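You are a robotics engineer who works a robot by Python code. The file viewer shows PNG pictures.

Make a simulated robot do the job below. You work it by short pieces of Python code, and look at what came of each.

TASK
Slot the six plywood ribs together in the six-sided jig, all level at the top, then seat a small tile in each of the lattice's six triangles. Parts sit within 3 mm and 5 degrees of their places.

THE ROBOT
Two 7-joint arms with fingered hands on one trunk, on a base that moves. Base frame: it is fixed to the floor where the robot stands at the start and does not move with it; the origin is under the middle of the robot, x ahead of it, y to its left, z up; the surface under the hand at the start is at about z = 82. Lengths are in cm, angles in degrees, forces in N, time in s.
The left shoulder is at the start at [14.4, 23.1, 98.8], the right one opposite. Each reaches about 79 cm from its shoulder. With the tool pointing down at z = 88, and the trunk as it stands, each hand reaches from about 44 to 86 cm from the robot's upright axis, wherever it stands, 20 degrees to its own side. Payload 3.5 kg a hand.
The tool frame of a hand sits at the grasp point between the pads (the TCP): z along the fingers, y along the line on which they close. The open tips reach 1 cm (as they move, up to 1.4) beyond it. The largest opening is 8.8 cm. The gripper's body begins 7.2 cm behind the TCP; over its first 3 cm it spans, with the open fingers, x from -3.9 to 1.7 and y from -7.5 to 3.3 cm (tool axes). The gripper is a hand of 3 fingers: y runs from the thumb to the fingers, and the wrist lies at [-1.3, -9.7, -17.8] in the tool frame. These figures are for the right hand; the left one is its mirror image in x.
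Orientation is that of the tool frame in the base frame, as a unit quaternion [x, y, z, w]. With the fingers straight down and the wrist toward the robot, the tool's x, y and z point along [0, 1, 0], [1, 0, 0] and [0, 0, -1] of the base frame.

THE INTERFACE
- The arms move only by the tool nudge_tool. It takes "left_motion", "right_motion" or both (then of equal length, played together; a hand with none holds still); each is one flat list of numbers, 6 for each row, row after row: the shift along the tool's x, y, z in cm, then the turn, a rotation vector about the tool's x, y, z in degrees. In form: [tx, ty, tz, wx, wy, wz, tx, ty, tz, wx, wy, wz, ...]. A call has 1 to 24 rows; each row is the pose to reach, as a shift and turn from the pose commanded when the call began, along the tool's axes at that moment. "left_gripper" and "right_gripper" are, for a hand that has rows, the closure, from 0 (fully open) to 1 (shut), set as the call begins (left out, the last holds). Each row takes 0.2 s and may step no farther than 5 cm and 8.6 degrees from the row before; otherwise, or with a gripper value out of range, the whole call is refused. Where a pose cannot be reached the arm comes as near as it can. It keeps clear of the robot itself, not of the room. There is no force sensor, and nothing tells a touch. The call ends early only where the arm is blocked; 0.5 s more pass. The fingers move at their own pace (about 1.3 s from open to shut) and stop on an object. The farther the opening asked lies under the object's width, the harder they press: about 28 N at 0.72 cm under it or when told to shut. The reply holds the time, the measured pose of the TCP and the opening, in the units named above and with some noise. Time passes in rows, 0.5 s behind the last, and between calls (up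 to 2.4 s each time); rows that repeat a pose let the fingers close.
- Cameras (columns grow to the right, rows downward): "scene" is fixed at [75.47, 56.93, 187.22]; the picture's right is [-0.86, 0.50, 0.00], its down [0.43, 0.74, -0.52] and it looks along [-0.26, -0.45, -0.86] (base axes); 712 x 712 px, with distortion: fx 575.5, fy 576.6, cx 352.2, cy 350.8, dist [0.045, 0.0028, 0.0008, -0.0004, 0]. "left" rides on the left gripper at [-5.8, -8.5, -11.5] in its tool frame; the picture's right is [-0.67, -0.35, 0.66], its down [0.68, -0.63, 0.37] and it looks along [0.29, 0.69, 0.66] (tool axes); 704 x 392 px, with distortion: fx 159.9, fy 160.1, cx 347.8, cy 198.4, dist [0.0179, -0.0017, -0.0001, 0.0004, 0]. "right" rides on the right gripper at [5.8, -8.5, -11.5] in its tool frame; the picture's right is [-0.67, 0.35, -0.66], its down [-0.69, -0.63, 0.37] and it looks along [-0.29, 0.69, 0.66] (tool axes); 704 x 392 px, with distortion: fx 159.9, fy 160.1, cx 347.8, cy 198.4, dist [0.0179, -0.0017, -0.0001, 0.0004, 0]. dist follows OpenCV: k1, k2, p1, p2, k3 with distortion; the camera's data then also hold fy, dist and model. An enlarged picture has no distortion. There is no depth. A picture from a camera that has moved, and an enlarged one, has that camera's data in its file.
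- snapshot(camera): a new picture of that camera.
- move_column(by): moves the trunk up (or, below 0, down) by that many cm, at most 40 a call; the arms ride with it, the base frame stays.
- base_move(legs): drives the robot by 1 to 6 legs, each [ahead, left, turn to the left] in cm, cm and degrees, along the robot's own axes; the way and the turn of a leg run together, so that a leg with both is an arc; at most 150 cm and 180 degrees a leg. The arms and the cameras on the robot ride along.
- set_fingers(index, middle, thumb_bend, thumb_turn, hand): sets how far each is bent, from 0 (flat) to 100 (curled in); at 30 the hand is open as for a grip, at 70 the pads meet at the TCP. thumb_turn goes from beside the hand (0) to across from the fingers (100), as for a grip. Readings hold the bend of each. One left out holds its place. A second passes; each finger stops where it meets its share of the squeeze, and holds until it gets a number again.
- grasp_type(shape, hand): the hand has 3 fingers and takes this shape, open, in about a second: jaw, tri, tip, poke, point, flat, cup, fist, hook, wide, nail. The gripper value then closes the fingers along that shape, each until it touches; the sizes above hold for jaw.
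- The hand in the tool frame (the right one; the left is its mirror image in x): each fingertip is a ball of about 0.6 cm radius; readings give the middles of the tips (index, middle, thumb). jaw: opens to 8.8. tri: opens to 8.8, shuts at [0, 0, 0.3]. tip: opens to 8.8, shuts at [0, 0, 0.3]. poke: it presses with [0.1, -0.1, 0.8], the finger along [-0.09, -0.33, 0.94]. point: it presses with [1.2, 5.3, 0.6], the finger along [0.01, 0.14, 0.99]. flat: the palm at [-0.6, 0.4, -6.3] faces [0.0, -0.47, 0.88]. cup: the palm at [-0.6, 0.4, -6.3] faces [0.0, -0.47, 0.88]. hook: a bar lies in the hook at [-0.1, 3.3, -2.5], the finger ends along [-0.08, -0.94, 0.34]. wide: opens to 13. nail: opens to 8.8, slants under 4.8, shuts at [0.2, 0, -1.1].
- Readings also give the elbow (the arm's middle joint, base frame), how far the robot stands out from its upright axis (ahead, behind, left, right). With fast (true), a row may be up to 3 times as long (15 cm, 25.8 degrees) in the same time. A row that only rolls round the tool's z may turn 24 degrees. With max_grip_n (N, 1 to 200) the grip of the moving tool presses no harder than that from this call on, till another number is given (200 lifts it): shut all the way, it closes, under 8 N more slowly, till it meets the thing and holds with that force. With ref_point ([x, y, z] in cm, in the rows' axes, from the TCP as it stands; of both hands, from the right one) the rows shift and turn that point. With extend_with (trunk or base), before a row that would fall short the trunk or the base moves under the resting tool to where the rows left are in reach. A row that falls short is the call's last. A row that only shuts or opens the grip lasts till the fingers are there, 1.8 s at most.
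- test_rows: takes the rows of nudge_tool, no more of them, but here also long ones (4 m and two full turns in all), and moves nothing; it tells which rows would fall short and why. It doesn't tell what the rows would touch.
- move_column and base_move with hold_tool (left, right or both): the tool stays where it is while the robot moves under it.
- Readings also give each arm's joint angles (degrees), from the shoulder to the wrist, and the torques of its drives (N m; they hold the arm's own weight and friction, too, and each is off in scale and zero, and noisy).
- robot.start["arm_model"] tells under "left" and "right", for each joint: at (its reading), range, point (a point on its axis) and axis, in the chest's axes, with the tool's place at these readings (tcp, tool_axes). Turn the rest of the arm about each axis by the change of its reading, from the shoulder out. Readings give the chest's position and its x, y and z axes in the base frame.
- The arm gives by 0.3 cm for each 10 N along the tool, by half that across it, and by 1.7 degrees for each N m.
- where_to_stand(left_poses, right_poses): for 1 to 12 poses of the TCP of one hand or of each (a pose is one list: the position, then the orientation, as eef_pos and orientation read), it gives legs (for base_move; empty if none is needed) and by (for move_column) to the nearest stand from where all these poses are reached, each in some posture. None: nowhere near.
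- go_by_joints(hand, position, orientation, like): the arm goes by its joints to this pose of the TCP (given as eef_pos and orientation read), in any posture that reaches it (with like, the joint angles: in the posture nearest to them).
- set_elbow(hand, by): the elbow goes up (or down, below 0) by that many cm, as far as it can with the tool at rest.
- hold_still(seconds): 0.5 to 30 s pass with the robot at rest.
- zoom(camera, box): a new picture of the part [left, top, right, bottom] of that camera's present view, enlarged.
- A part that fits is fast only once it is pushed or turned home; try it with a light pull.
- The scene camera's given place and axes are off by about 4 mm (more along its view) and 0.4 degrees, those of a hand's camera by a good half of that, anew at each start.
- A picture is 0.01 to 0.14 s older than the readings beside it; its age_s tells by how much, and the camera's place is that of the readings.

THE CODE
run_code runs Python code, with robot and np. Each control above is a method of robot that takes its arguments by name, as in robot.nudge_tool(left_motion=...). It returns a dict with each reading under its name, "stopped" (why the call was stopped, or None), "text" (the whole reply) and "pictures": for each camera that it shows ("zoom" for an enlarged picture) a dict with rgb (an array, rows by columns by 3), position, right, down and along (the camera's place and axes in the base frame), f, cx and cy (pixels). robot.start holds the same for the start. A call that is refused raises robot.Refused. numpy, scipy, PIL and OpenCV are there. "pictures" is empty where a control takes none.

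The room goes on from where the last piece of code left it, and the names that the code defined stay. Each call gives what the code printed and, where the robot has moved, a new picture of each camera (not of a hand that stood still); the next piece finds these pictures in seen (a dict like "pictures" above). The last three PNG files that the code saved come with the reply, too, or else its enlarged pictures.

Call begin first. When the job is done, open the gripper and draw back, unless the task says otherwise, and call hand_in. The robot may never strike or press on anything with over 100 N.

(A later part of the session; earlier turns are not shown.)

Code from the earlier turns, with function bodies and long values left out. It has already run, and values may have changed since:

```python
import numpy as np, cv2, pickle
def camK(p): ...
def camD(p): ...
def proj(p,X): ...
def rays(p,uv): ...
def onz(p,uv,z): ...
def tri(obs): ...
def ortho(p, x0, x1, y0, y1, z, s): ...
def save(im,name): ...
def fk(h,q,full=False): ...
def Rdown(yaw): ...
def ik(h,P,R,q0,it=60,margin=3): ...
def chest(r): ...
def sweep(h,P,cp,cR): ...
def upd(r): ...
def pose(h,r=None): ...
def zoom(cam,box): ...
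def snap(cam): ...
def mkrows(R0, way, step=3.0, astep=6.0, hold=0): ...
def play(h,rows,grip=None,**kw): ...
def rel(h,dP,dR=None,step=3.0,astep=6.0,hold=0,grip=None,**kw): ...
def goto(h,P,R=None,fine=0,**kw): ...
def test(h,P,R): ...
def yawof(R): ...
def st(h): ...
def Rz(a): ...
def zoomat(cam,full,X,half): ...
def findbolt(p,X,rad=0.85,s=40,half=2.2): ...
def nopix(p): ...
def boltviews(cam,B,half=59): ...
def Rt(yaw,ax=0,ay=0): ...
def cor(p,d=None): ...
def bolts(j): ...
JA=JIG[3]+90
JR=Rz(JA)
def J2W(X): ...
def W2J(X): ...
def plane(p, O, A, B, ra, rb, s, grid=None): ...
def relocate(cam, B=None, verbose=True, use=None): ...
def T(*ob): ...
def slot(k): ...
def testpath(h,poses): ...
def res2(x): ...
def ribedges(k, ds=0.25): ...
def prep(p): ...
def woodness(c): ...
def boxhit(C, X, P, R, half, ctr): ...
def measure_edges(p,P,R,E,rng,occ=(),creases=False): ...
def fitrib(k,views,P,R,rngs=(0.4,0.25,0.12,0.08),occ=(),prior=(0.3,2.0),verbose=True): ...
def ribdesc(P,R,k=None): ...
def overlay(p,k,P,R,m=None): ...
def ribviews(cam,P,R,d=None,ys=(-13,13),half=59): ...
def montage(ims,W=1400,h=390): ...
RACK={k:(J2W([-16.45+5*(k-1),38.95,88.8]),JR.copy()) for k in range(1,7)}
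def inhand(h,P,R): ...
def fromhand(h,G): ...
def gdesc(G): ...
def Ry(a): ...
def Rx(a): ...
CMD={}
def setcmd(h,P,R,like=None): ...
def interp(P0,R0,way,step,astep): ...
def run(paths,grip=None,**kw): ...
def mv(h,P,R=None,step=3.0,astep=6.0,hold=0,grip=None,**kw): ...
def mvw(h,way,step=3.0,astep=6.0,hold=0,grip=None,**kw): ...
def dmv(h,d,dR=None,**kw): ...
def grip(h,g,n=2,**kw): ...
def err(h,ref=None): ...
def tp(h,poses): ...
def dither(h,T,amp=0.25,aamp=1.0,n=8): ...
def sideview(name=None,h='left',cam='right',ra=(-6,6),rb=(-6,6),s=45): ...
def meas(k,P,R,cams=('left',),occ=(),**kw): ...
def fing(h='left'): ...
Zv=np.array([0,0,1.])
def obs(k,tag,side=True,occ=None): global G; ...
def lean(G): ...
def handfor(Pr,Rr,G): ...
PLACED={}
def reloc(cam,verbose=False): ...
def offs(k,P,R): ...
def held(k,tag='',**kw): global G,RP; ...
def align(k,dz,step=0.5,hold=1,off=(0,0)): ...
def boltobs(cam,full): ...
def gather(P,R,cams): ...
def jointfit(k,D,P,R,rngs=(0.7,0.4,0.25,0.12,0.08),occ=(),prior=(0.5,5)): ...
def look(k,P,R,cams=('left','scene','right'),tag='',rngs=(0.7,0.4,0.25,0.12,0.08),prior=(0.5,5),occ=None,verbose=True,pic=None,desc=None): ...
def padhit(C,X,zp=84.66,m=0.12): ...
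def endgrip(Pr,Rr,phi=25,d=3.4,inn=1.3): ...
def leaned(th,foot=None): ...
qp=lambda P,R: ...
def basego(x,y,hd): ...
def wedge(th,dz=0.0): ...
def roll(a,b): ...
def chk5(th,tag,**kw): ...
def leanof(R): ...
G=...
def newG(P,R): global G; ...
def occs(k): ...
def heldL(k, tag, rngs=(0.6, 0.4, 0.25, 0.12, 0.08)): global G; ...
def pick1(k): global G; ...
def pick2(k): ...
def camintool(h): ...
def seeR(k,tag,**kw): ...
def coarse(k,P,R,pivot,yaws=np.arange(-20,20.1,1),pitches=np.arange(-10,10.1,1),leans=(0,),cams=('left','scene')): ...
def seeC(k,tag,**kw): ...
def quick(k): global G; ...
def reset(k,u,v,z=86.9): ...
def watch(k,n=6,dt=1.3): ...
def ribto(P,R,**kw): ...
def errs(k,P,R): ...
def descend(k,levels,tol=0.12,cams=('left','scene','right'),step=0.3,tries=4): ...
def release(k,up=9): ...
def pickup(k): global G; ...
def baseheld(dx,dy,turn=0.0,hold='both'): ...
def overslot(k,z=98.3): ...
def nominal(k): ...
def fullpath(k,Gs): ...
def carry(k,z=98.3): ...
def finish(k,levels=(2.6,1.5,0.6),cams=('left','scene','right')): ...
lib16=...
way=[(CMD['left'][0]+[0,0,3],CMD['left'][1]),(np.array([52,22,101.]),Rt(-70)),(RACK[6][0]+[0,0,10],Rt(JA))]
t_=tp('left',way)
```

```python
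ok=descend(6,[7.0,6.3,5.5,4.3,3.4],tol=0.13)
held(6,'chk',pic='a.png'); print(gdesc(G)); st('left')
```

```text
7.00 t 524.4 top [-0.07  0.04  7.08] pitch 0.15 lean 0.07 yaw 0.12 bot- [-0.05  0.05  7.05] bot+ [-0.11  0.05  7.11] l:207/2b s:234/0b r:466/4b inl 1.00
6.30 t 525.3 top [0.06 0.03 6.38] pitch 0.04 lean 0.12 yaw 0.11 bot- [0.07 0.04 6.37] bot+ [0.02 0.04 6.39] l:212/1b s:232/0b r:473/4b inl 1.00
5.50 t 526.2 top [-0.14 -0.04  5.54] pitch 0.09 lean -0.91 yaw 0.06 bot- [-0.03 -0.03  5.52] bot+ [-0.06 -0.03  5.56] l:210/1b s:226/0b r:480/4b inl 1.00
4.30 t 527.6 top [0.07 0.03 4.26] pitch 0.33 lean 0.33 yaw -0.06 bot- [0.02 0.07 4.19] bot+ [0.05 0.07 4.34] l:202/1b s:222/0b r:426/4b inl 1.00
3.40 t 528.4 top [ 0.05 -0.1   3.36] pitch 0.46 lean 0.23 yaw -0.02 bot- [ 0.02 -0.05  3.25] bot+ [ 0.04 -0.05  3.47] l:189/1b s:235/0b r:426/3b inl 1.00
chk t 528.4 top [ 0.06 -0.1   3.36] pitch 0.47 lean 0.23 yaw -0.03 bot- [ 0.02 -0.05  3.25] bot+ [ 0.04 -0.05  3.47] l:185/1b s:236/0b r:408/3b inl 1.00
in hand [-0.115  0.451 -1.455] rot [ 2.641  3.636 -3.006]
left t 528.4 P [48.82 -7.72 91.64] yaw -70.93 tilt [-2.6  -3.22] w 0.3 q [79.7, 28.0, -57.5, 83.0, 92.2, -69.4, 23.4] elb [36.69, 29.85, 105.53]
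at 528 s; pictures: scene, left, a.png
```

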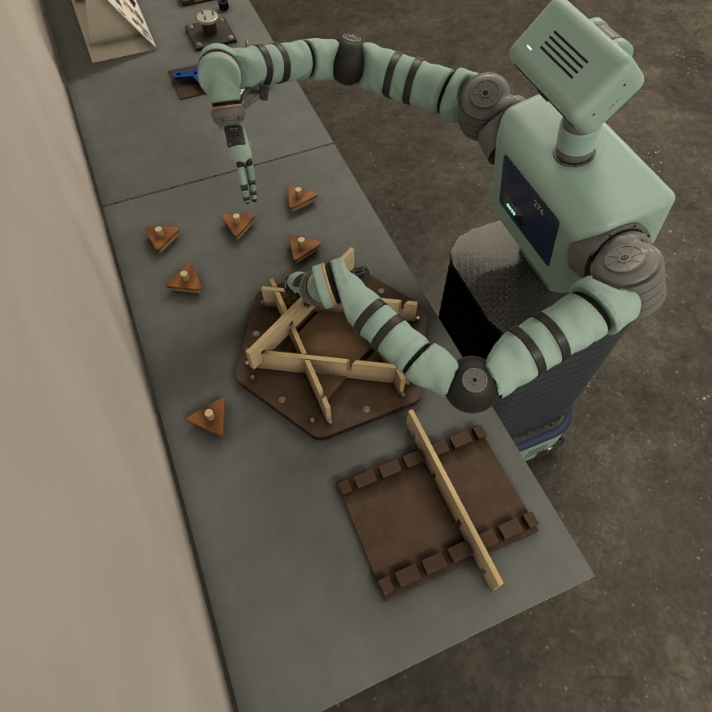

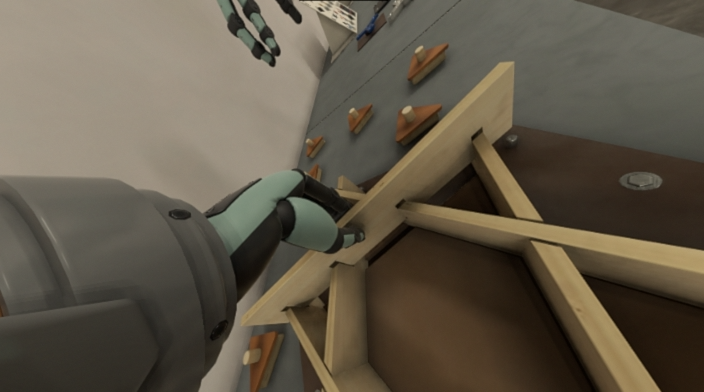

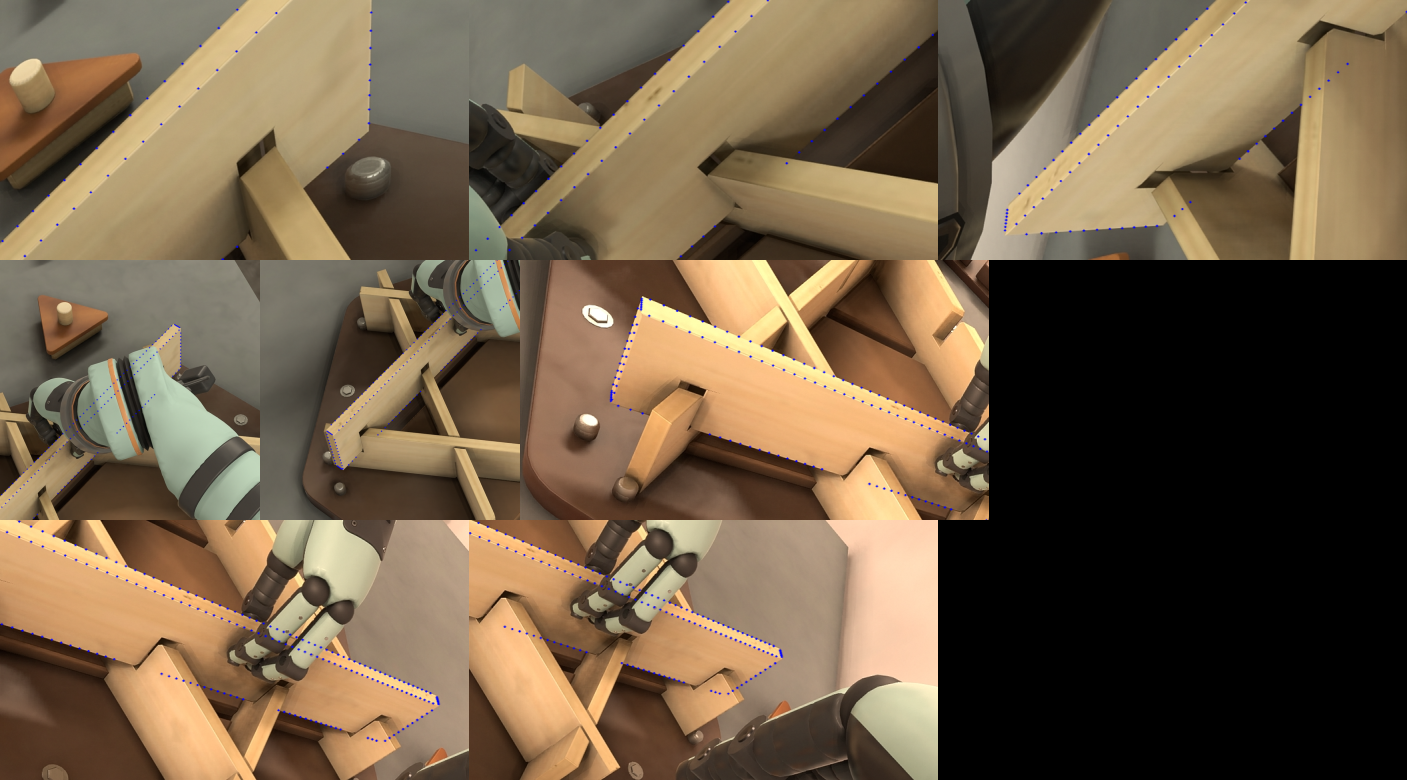

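```python
def release(k,up=9,b=(61,61,62)):
    upd(robot.set_fingers(index=b[0],middle=b[1],thumb_bend=b[2],hand='left')); fing()
    dmv('left',3.5*Zv,step=0.5); dmv('left',(up-3.5)*Zv,step=2)
    PLACED[k]=look(k,*RP,tag='free',pic='a.png')
finish(6)
```

```text
2.60 t 529.5 top [ 0.   -0.01  2.61] pitch 0.28 lean -0.15 yaw -0.00 bot- [0.02 0.02 2.54] bot+ [0.02 0.02 2.68] l:182/1b s:231/0b r:415/3b inl 1.00
1.50 t 531.0 top [-0.    0.06  1.49] pitch -0.66 lean 0.20 yaw 0.03 bot- [-0.02 -0.    1.65] bot+ [-0.03 -0.01  1.34] l:170/1b s:241/0b r:414/3b inl 1.00
0.60 t 532.0 top [-0.02 -0.03  0.62] pitch 0.23 lean -0.18 yaw -0.01 bot- [-0.01 -0.01  0.57] bot+ [-0.   -0.01  0.68] l:136/1b s:182/0b r:390/4b inl 1.00
0 t 533.0 top [-0.04 -0.02 -0.01] pitch -0.02 lean -0.08 yaw 0.04 bot- [-0.02 -0.02 -0.  ] bot+ [-0.04 -0.02 -0.02] l:117/1b s:180/0b r:337/4b inl 1.00
  w 1.67 [[-0.5, 1.58, 0.29], [0.86, 1.63, 0.28], [0.25, -1.41, 0.21]] [61.0, 61.0, 62.0, 100.0]
free t 537.1 top [-0.03 -0.02 -0.01] pitch -0.01 lean 0.04 yaw 0.06 bot- [-0.01 -0.02 -0.01] bot+ [-0.04 -0.02 -0.01] l:179/3b s:181/0b r:337/4b inl 1.00
left t 537.1 P [48.78 -7.62 97.27] yaw -71.03 tilt [-2.65 -3.58] w 1.66 q [85.3, 29.8, -55.5, 83.5, 98.9, -74.4, 26.3] elb [37.56, 29.6, 108.85]
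at 537 s; pictures: scene, left, a.png
```

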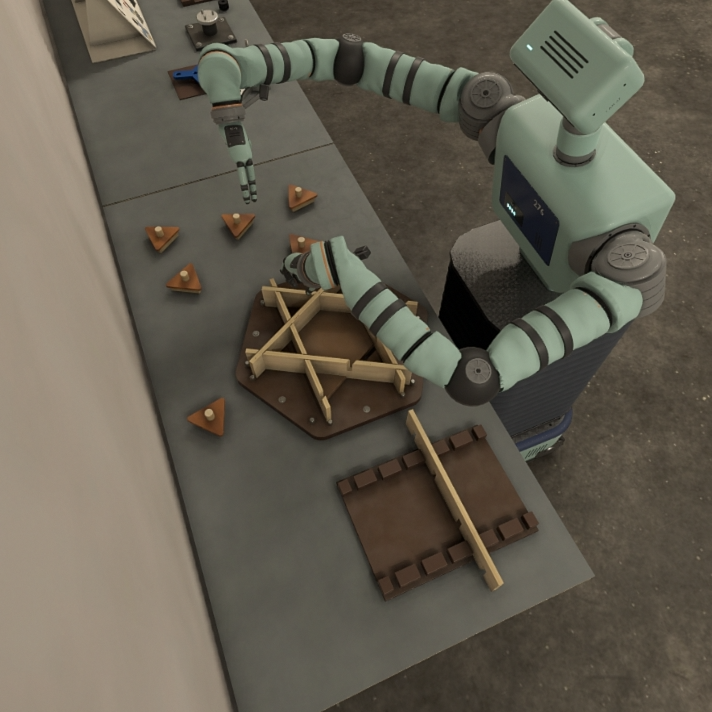

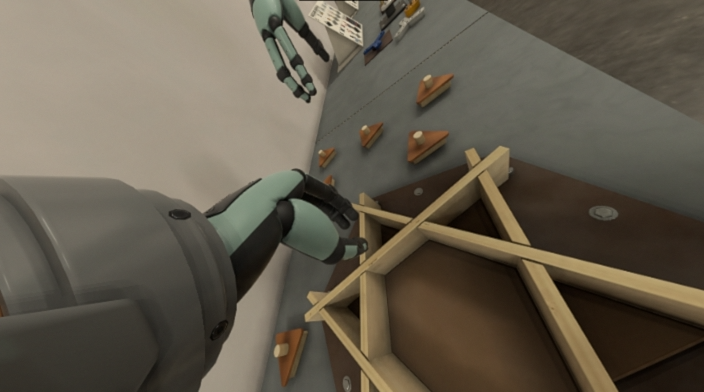

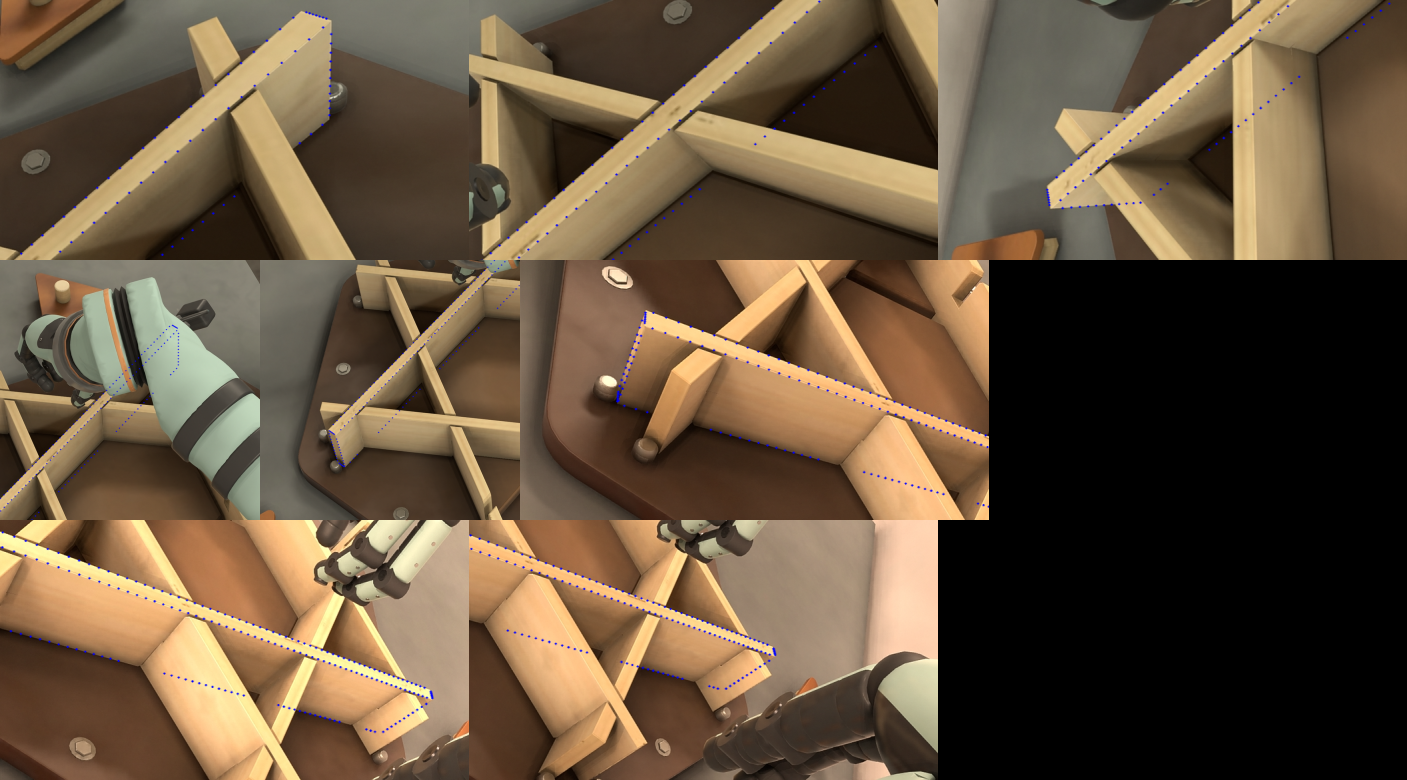

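```python
way=[(CMD['left'][0]+[0,0,3],CMD['left'][1]),(np.array([50,22,101.]),Rt(-35)),(RACK[3][0]+[0,0,10],Rt(JA))]; t_=tp('left',way); print(t_)
assert t_.startswith('every'); mvw('left',way); st('left')
upd(robot.set_fingers(index=58,middle=58,thumb_bend=58,hand='left'))
print(fullpath(3,G))
pickup(3,depth=1.9)
```

```text
every row is in reach
left t 541.7 P [45.03 38.62 98.95] yaw -7.70 tilt [ 0.08 -0.09] w 1.66 q [54.7, 114.8, -49.4, 128.5, 92.6, -52.9, 61.8] elb [12.7, 57.39, 124.04]
every row is in reach
rack t 543.4 J [-6.498 38.99  88.876] yawJ 0.00 pitch 0.00 lean -0.04 l:293/1b s:215/0b r:329/4b inl 1.00
closed t 548.4 J [-6.469 38.948 88.448] yawJ 0.58 pitch -0.90 lean 1.47 s:191/0b r:434/4b inl 1.00
    in hand [-0.042  0.327 -1.448] rot [ 1.464 -0.906 -0.587]
  w 0.33 [[-0.44, 1.05, 0.39], [1.0, 1.07, 0.3], [0.06, -0.55, 0.28]] [65.0, 66.0, 70.0, 100.0]
up.8 t 549.5 J [-6.588 38.94  88.994] yawJ 0.58 pitch 0.90 lean 0.04 s:180/0b r:388/4b inl 1.00
    in hand [-0.05   0.208 -1.194] rot [ 0.046  0.9   -0.582]
  w 0.33 [[-0.44, 1.05, 0.39], [1.0, 1.07, 0.3], [0.06, -0.55, 0.28]] [65.0, 66.0, 70.0, 100.0]
Traceback (most recent call last):
  File "code86", line 6, in <module>
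    pickup(3,depth=1.9)
    ~~~~~~^^^^^^^^^^^^^
RuntimeError: poor grip
at 549 s; pictures: scene, left, 2968_zoom.png, 2969_zoom.png, 2970_zoom.png
```

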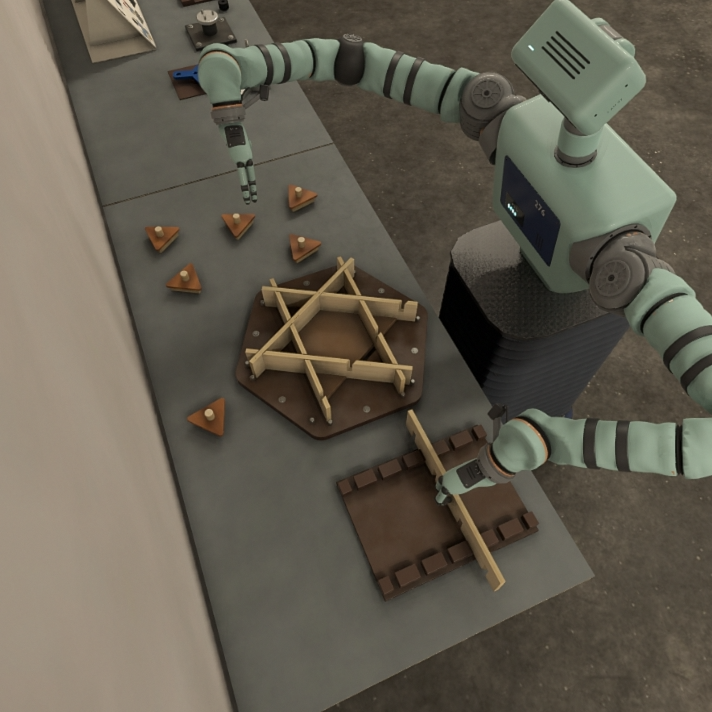

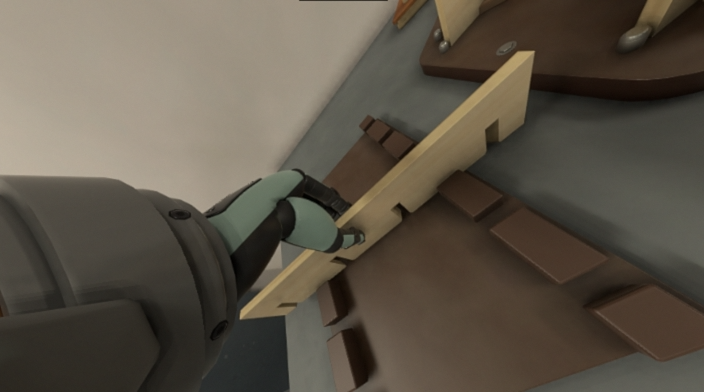

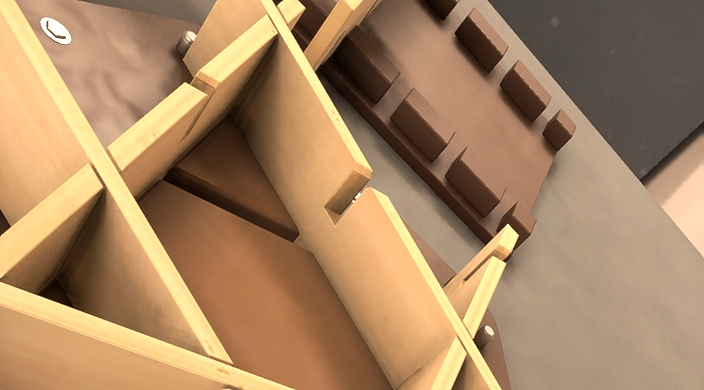

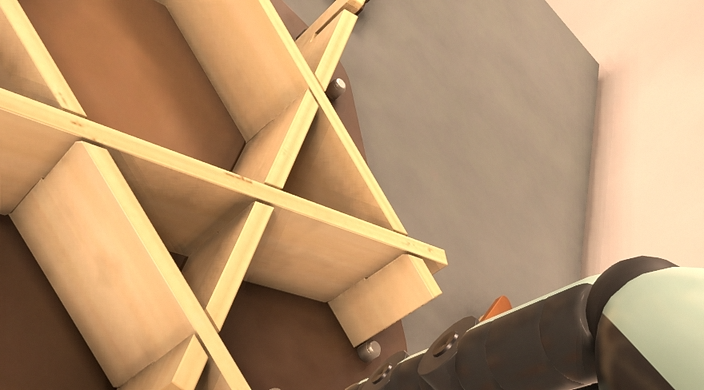

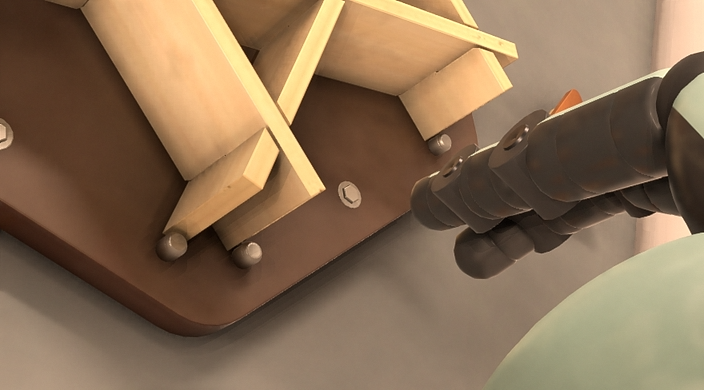

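```python
G=(np.array([0,0.4,-1.8]),G[1]); P,R=seeR(3,'all',pic='a.png')
if abs(G[0][2]+1.9)<0.35 and np.abs(lean(G)).max()<7:
    c=np.r_[RACK[3][0][:2],0]
    ribto(c+[0,0,91.2],JR); upd(robot.hold_still(seconds=1.5)); P,R=seeC(3,'clear')
    upd(robot.hold_still(seconds=3)); P,R=seeR(3,'wait',pic='a.png')
```

```text
all t 549.5 J [-6.393 38.999 89.661] yawJ 0.14 pitch 2.54 lean 0.24 l:199/1b s:210/0b r:364/4b inl 1.00
    in hand [ 0.008  0.402 -1.861] rot [ 0.241  2.539 -0.131]
  w 0.33 [[-0.44, 1.05, 0.39], [1.0, 1.07, 0.3], [0.06, -0.55, 0.28]] [65.0, 66.0, 70.0, 100.0]
clear (3,0) t 552.6 J [-6.574 38.948 91.156] yawJ 3.10 pitch 0.04 lean -1.32 l:212/0b s:215/0b r:421/4b inl 1.00
    in hand [-0.032  0.326 -1.816] rot [-1.146  2.621 -3.205]
  w 0.31 [[-0.44, 1.05, 0.39], [1.02, 1.0, 0.3], [0.06, -0.55, 0.28]] [65.0, 66.0, 70.0, 100.0]
wait t 555.6 J [-6.575 38.952 91.158] yawJ 3.10 pitch -0.01 lean -1.32 l:209/0b s:214/0b r:424/4b inl 1.00
    in hand [-0.028  0.325 -1.817] rot [-1.147  2.575 -3.205]
  w 0.31 [[-0.44, 1.05, 0.39], [1.02, 1.0, 0.3], [0.06, -0.55, 0.28]] [65.0, 66.0, 70.0, 100.0]
at 556 s; pictures: scene, left, a.png
```

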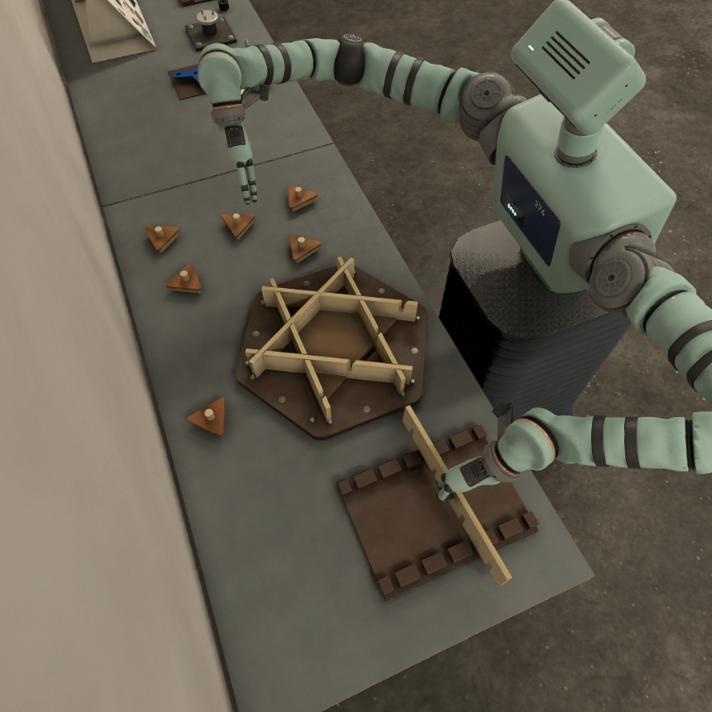

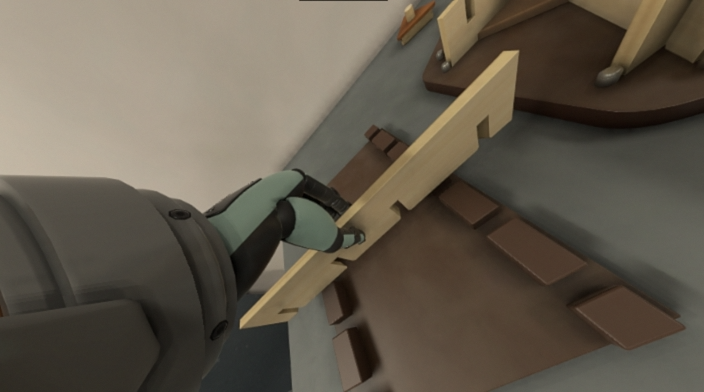

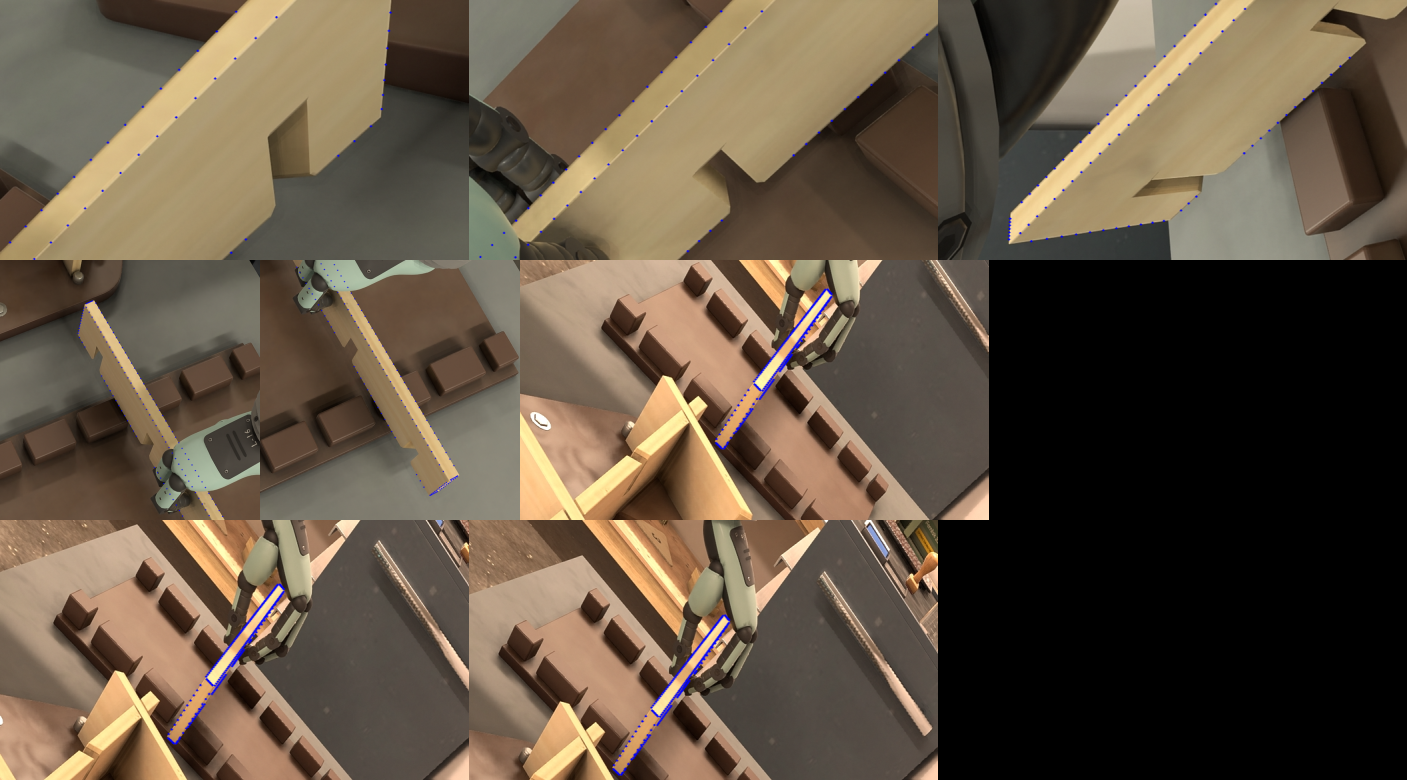

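```python
carry(3)
ok=descend(3,[7.0,6.3,5.5,4.3,3.4],tol=0.13)
held(3,'chk',pic='a.png'); print(gdesc(G)); st('left')
```

```text
every row is in reach
left t 566.2 P [42.93  6.81 96.66] yaw -71.03 tilt [ 1.26 -2.69] w 0.31 q [76.2, 56.5, -55.6, 114.5, 103.4, -73.9, 31.7] elb [33.91, 43.59, 110.68]
(np.float64(17.393433532759026), np.float64(1.5), np.float64(1.5))
over t 566.2 top [-0.16 -0.1   8.62] pitch 0.52 lean 0.68 yaw 1.03 bot- [ 0.01 -0.04  8.49] bot+ [-0.47 -0.04  8.74] l:208/2b s:246/0b r:370/4b inl 1.00
in hand [-0.137  0.169 -1.915] rot [-0.472  3.062 -4.257]
  w 0.31 [[-0.44, 1.05, 0.39], [1.02, 1.0, 0.3], [0.06, -0.55, 0.28]] [65.0, 66.0, 70.0, 100.0]
7.00 t 567.7 top [-0.07  0.08  6.93] pitch -0.40 lean -0.02 yaw -0.04 bot- [-0.08  0.03  7.02] bot+ [-0.06  0.03  6.83] l:205/2b s:255/0b r:422/3b inl 1.00
6.30 t 568.6 top [0.   0.03 6.36] pitch 0.10 lean -0.06 yaw -0.07 bot- [-0.01  0.04  6.34] bot+ [0.02 0.04 6.38] l:205/2b s:257/0b r:416/4b inl 1.00
5.50 t 569.5 top [ 0.06 -0.06  5.58] pitch 0.63 lean -0.12 yaw -0.09 bot- [0.05 0.   5.44] bot+ [0.09 0.   5.73] l:205/2b s:258/0b r:404/4b inl 1.00
4.30 t 570.8 top [-0.04 -0.02  4.2 ] pitch -0.02 lean -0.02 yaw 0.02 bot- [-0.03 -0.03  4.21] bot+ [-0.04 -0.03  4.2 ] l:193/2b s:245/0b r:374/3b inl 1.00
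3.40 t 571.7 top [-0.07 -0.05  3.36] pitch 0.03 lean -0.27 yaw -0.03 bot- [-0.05 -0.05  3.36] bot+ [-0.04 -0.05  3.37] l:189/2b s:244/0b r:385/3b inl 1.00
chk t 571.7 top [-0.07 -0.05  3.36] pitch 0.03 lean -0.28 yaw -0.04 bot- [-0.05 -0.05  3.35] bot+ [-0.03 -0.05  3.37] l:190/2b s:244/0b r:383/3b inl 1.00
in hand [-0.172  0.051 -1.844] rot [-0.952  3.412 -4.034]
left t 571.7 P [42.94  6.68 91.3 ] yaw -72.05 tilt [ 0.63 -3.27] w 0.31 q [69.3, 54.1, -56.9, 113.0, 96.5, -69.0, 26.6] elb [32.86, 43.97, 107.4]
at 572 s; pictures: scene, left, a.png
```

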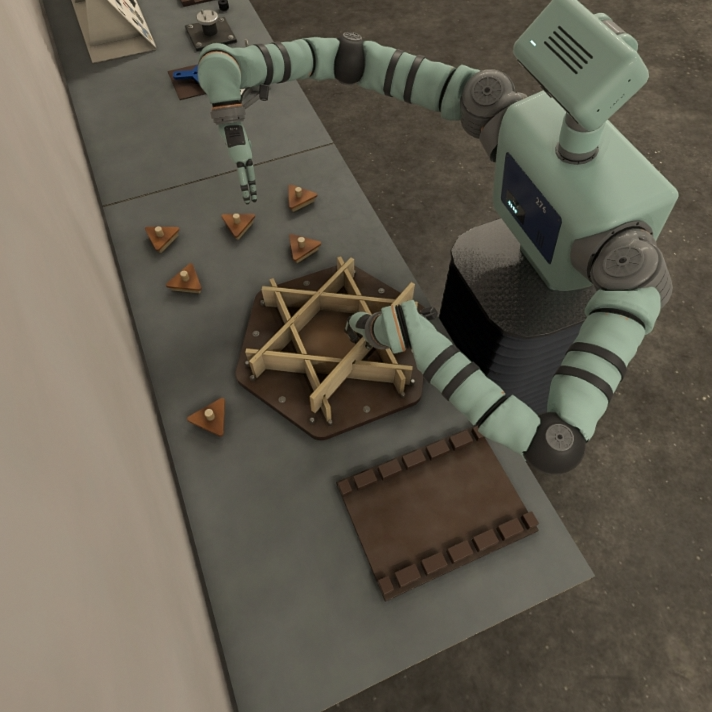

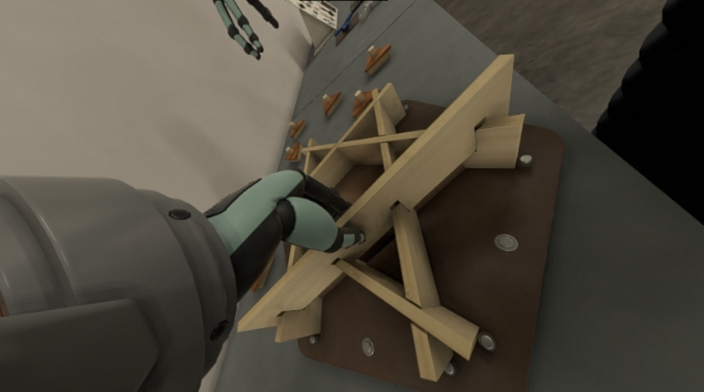

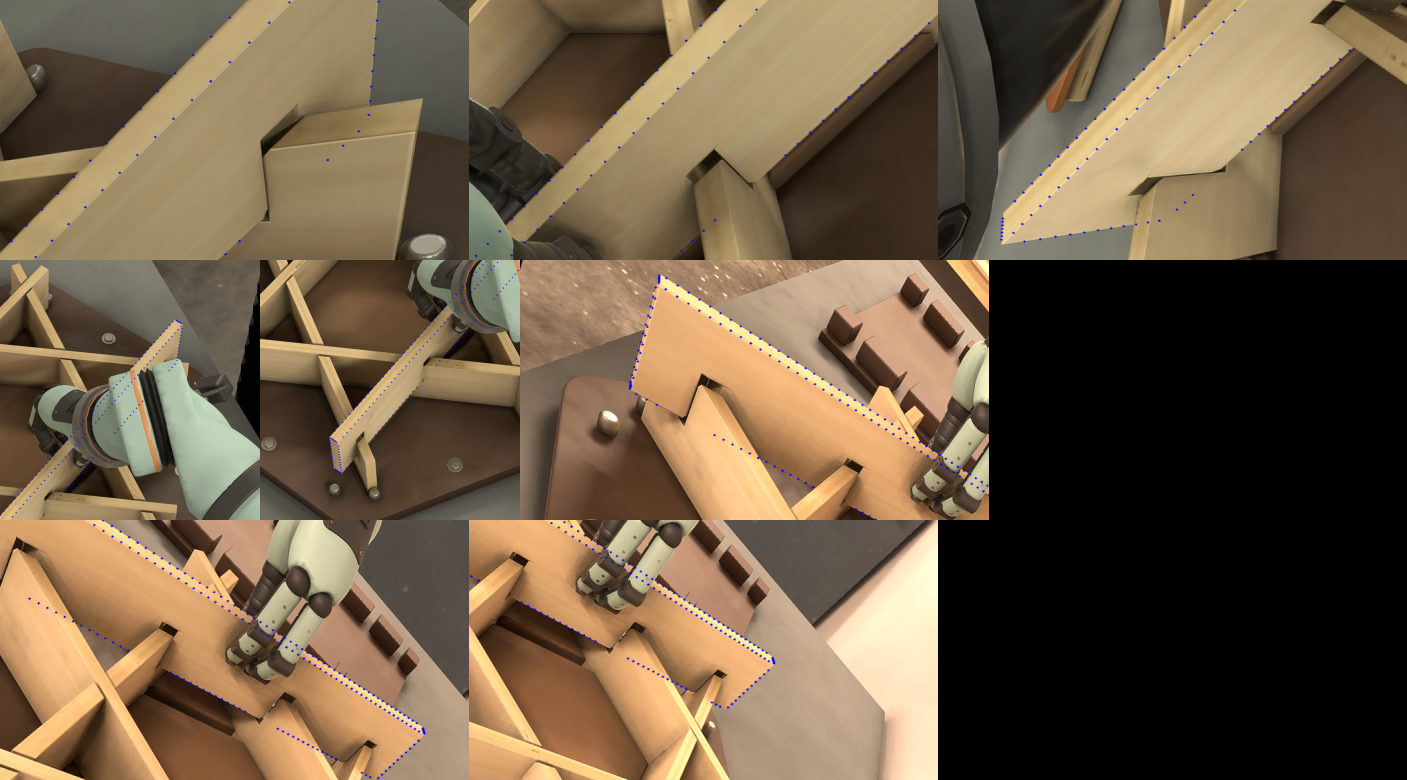

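```python
finish(3)
if 3 in PLACED:
    mvw('left',[(CMD['left'][0]+[0,0,3],CMD['left'][1]),(np.array([50,24,104.]),Rt(-45))],hold=2)
    for k in (2,5,1,4,6,3): PLACED[k]=look(k,*nominal(k),tag='rib %d'%k,rngs=(0.25,0.12,0.08))
    save(zoom('scene',[230,245,435,450])['rgb'],'a.png')
```

```text
2.60 t 572.6 top [0.05 0.06 2.58] pitch -1.08 lean 0.31 yaw 0.09 bot- [ 0.04 -0.05  2.83] bot+ [-0.   -0.05  2.33] l:180/2b s:238/0b r:329/3b inl 1.00
1.50 t 573.7 top [0.04 0.07 1.64] pitch -0.74 lean 0.08 yaw 0.01 bot- [ 0.03 -0.01  1.81] bot+ [ 0.03 -0.01  1.46] l:163/2b s:236/0b r:359/3b inl 1.00
0.60 t 574.8 top [-0.01  0.    0.52] pitch 0.12 lean -0.06 yaw 0.11 bot- [0.02 0.02 0.49] bot+ [-0.02  0.02  0.55] l:154/2b s:210/0b r:249/3b inl 0.99
0 t 575.9 top [ 0.01 -0.02 -0.02] pitch -0.03 lean -0.03 yaw 0.11 bot- [ 0.04 -0.02 -0.01] bot+ [-0.01 -0.02 -0.03] l:138/2b s:201/0b r:229/3b inl 1.00
  w 1.6 [[-0.46, 1.41, 0.49], [0.94, 1.68, 0.23], [0.08, -1.44, 0.37]] [61.0, 61.0, 64.0, 100.0]
free t 579.6 top [ 0.01 -0.02 -0.02] pitch -0.03 lean -0.02 yaw 0.11 bot- [ 0.04 -0.02 -0.02] bot+ [-0.01 -0.02 -0.03] l:216/3b s:201/0b r:243/3b inl 1.00
left t 579.6 P [43.08  6.76 97.02] yaw -71.93 tilt [ 0.42 -1.91] w 1.64 q [76.4, 56.9, -55.4, 114.8, 103.3, -73.0, 30.3] elb [34.01, 43.98, 110.94]
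rib 2 t 582.5 top [-0.01 -0.01 -0.03] pitch 0.04 lean -0.07 yaw 0.00 bot- [-0.   -0.01 -0.04] bot+ [-0.01 -0.01 -0.02] l:152/3b s:213/0b r:247/3b inl 1.00
rib 5 t 582.5 top [-0.01 -0.02 -0.03] pitch 0.02 lean 0.02 yaw 0.00 bot- [-0.01 -0.02 -0.04] bot+ [-0.01 -0.02 -0.03] l:124/3b s:133/0b r:279/3b inl 1.00
rib 1 t 582.5 top [-0.02  0.01 -0.02] pitch -0.01 lean 0.08 yaw 0.11 bot- [ 0.    0.01 -0.01] bot+ [-0.05  0.01 -0.02] l:138/3b s:208/0b r:224/3b inl 1.00
rib 4 t 582.5 top [ 0.01  0.01 -0.03] pitch 0.03 lean 0.07 yaw 0.17 bot- [ 0.05  0.01 -0.04] bot+ [-0.04  0.01 -0.02] l:327/3b s:192/0b r:197/3b inl 1.00
rib 6 t 582.5 top [-0.02 -0.02 -0.01] pitch 0.02 lean 0.05 yaw 0.04 bot- [-0.02 -0.02 -0.01] bot+ [-0.04 -0.02 -0.01] l:216/3b s:249/0b r:380/3b inl 1.00
rib 3 t 582.5 top [ 0.01 -0.02 -0.01] pitch -0.01 lean -0.02 yaw 0.10 bot- [ 0.03 -0.02 -0.01] bot+ [-0.01 -0.02 -0.02] l:214/3b s:292/0b r:270/3b inl 1.00
at 582 s; pictures: scene, left, a.png
```

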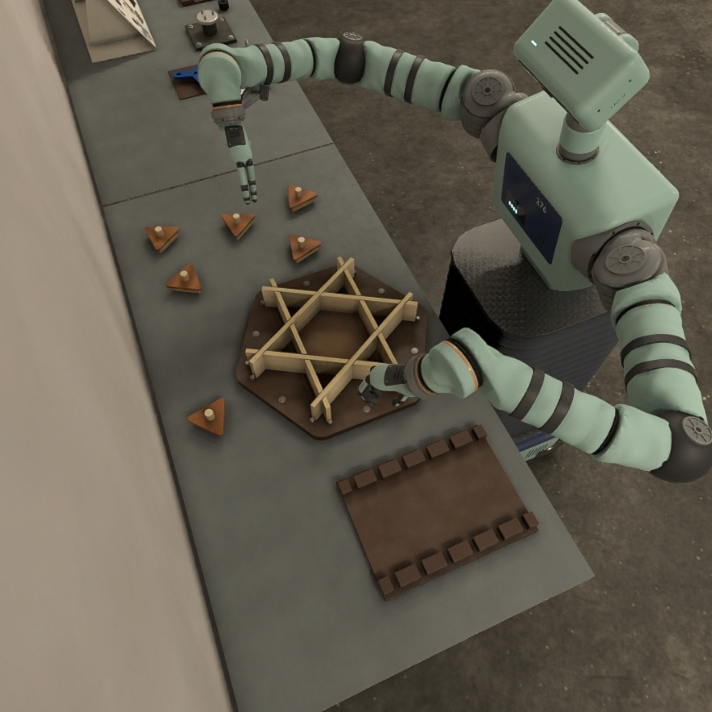

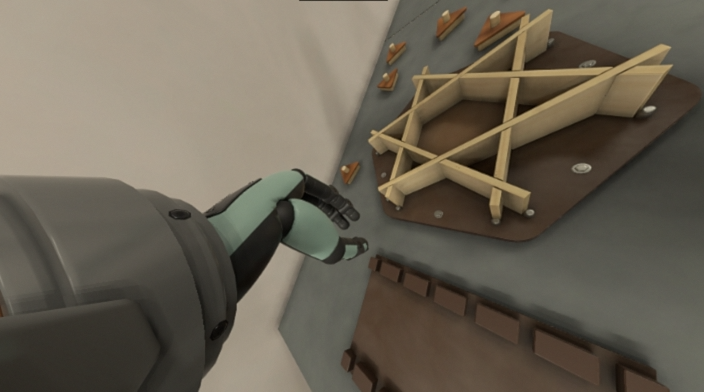

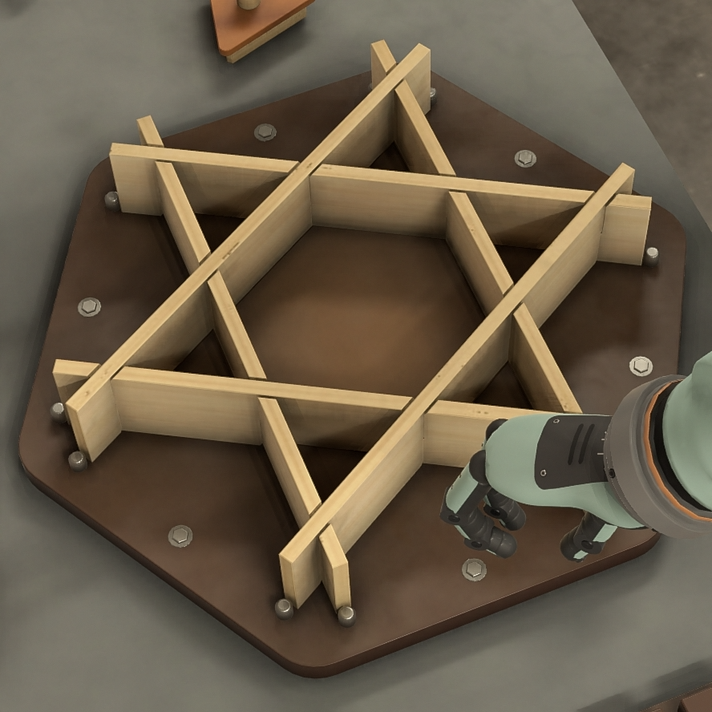

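```python
fS=cor(snap('scene')); dR_=reloc('right',True); fR=cor(snap('right'),dR_); fL=cor(snap('left'),reloc('left',True))
TK=onz(fS,[(301,240),(298,190),(236,215),(184,273),(158,231),(209,412)],86.2); print(TK)
X=TK[0]-[0,0,2]
ts=cor(zoomat('scene',fS,X,59)); tr=cor(zoomat('right',fR,X,59),dR_); 
X2=TK[2]-[0,0,2]; tr2=cor(zoomat('right',fR,X2,59),dR_)
tl=cor(zoomat('left',fL,TK[5]-[0,0,2],59))
save(ts['rgb'],'a.png'); save(np.vstack([tr['rgb'],tr2['rgb'],tl['rgb']]),'b.png')
```

```text
right bolts [0, 1, 5] delta [-0.072 -0.027 -0.174  0.072 -0.088 -0.008] rms 0.004
left bolts [2, 3, 4] delta [-0.079  0.028 -0.13   0.066 -0.01   0.072] rms 0.003
[[ 39.568 -27.527  86.2  ]
 [ 32.562 -42.188  86.2  ]
 [ 49.207 -42.296  86.2  ]
 [ 66.547 -32.144  86.2  ]
 [ 66.961 -46.788  86.2  ]
 [ 75.369   2.085  86.2  ]]
at 582 s; pictures: a.png, b.png
```

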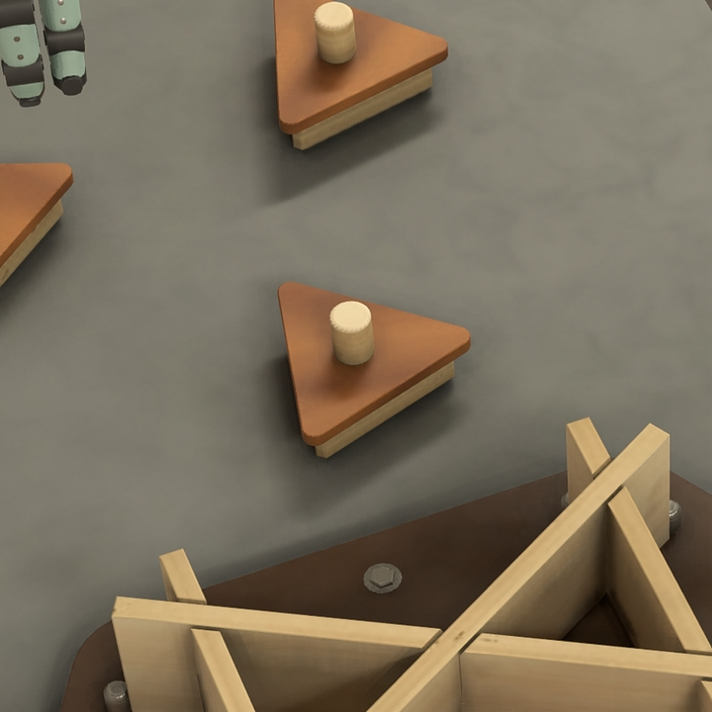

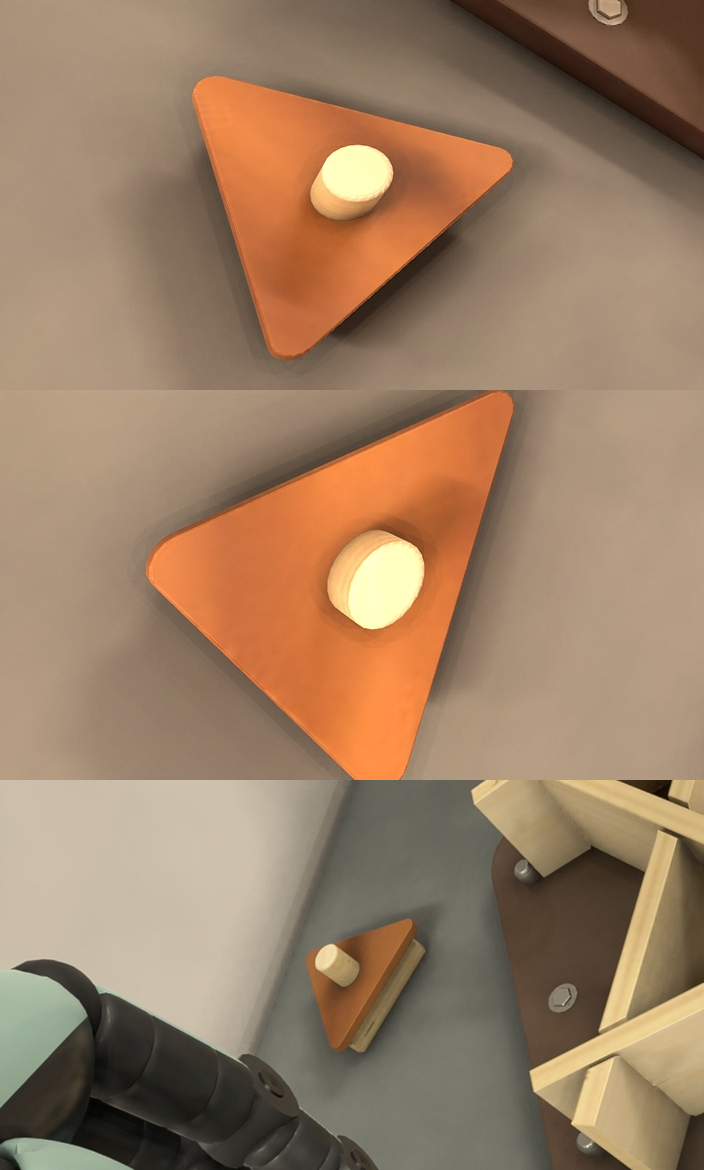

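```python
Xk,e=tri([(ts,(351,316)),(tr,(357,173))]); print('knob top',Xk,e)
for a,b in [((466,333),(199,82)),((311,434),(511,160)),((284,285),(286,356))]:
    X,e=tri([(ts,a),(tr,b)]); print('cap corner',X,e,np.linalg.norm((X-Xk)[:2]))
ims=[]
for z in (84.2,82.08):
    O=np.r_[Xk[:2],z]
    ims.append(np.hstack([plane(p,O,[1,0,0],[0,1,0],(-5.5,5.5),(-5.5,5.5),50,1) for p in (ts,tr)]))
save(np.vstack(ims),'a.png')
```

```text
knob top [ 39.496 -27.603  86.256] [0.027, 0.027]
cap corner [ 35.273 -26.144  84.322] [0.045, 0.045] 4.4680999511371144
cap corner [ 42.967 -24.718  84.336] [0.057, 0.057] 4.512830038881592
cap corner [ 40.287 -32.062  84.248] [0.03, 0.03] 4.528901631102639
at 582 s; pictures: a.png
```

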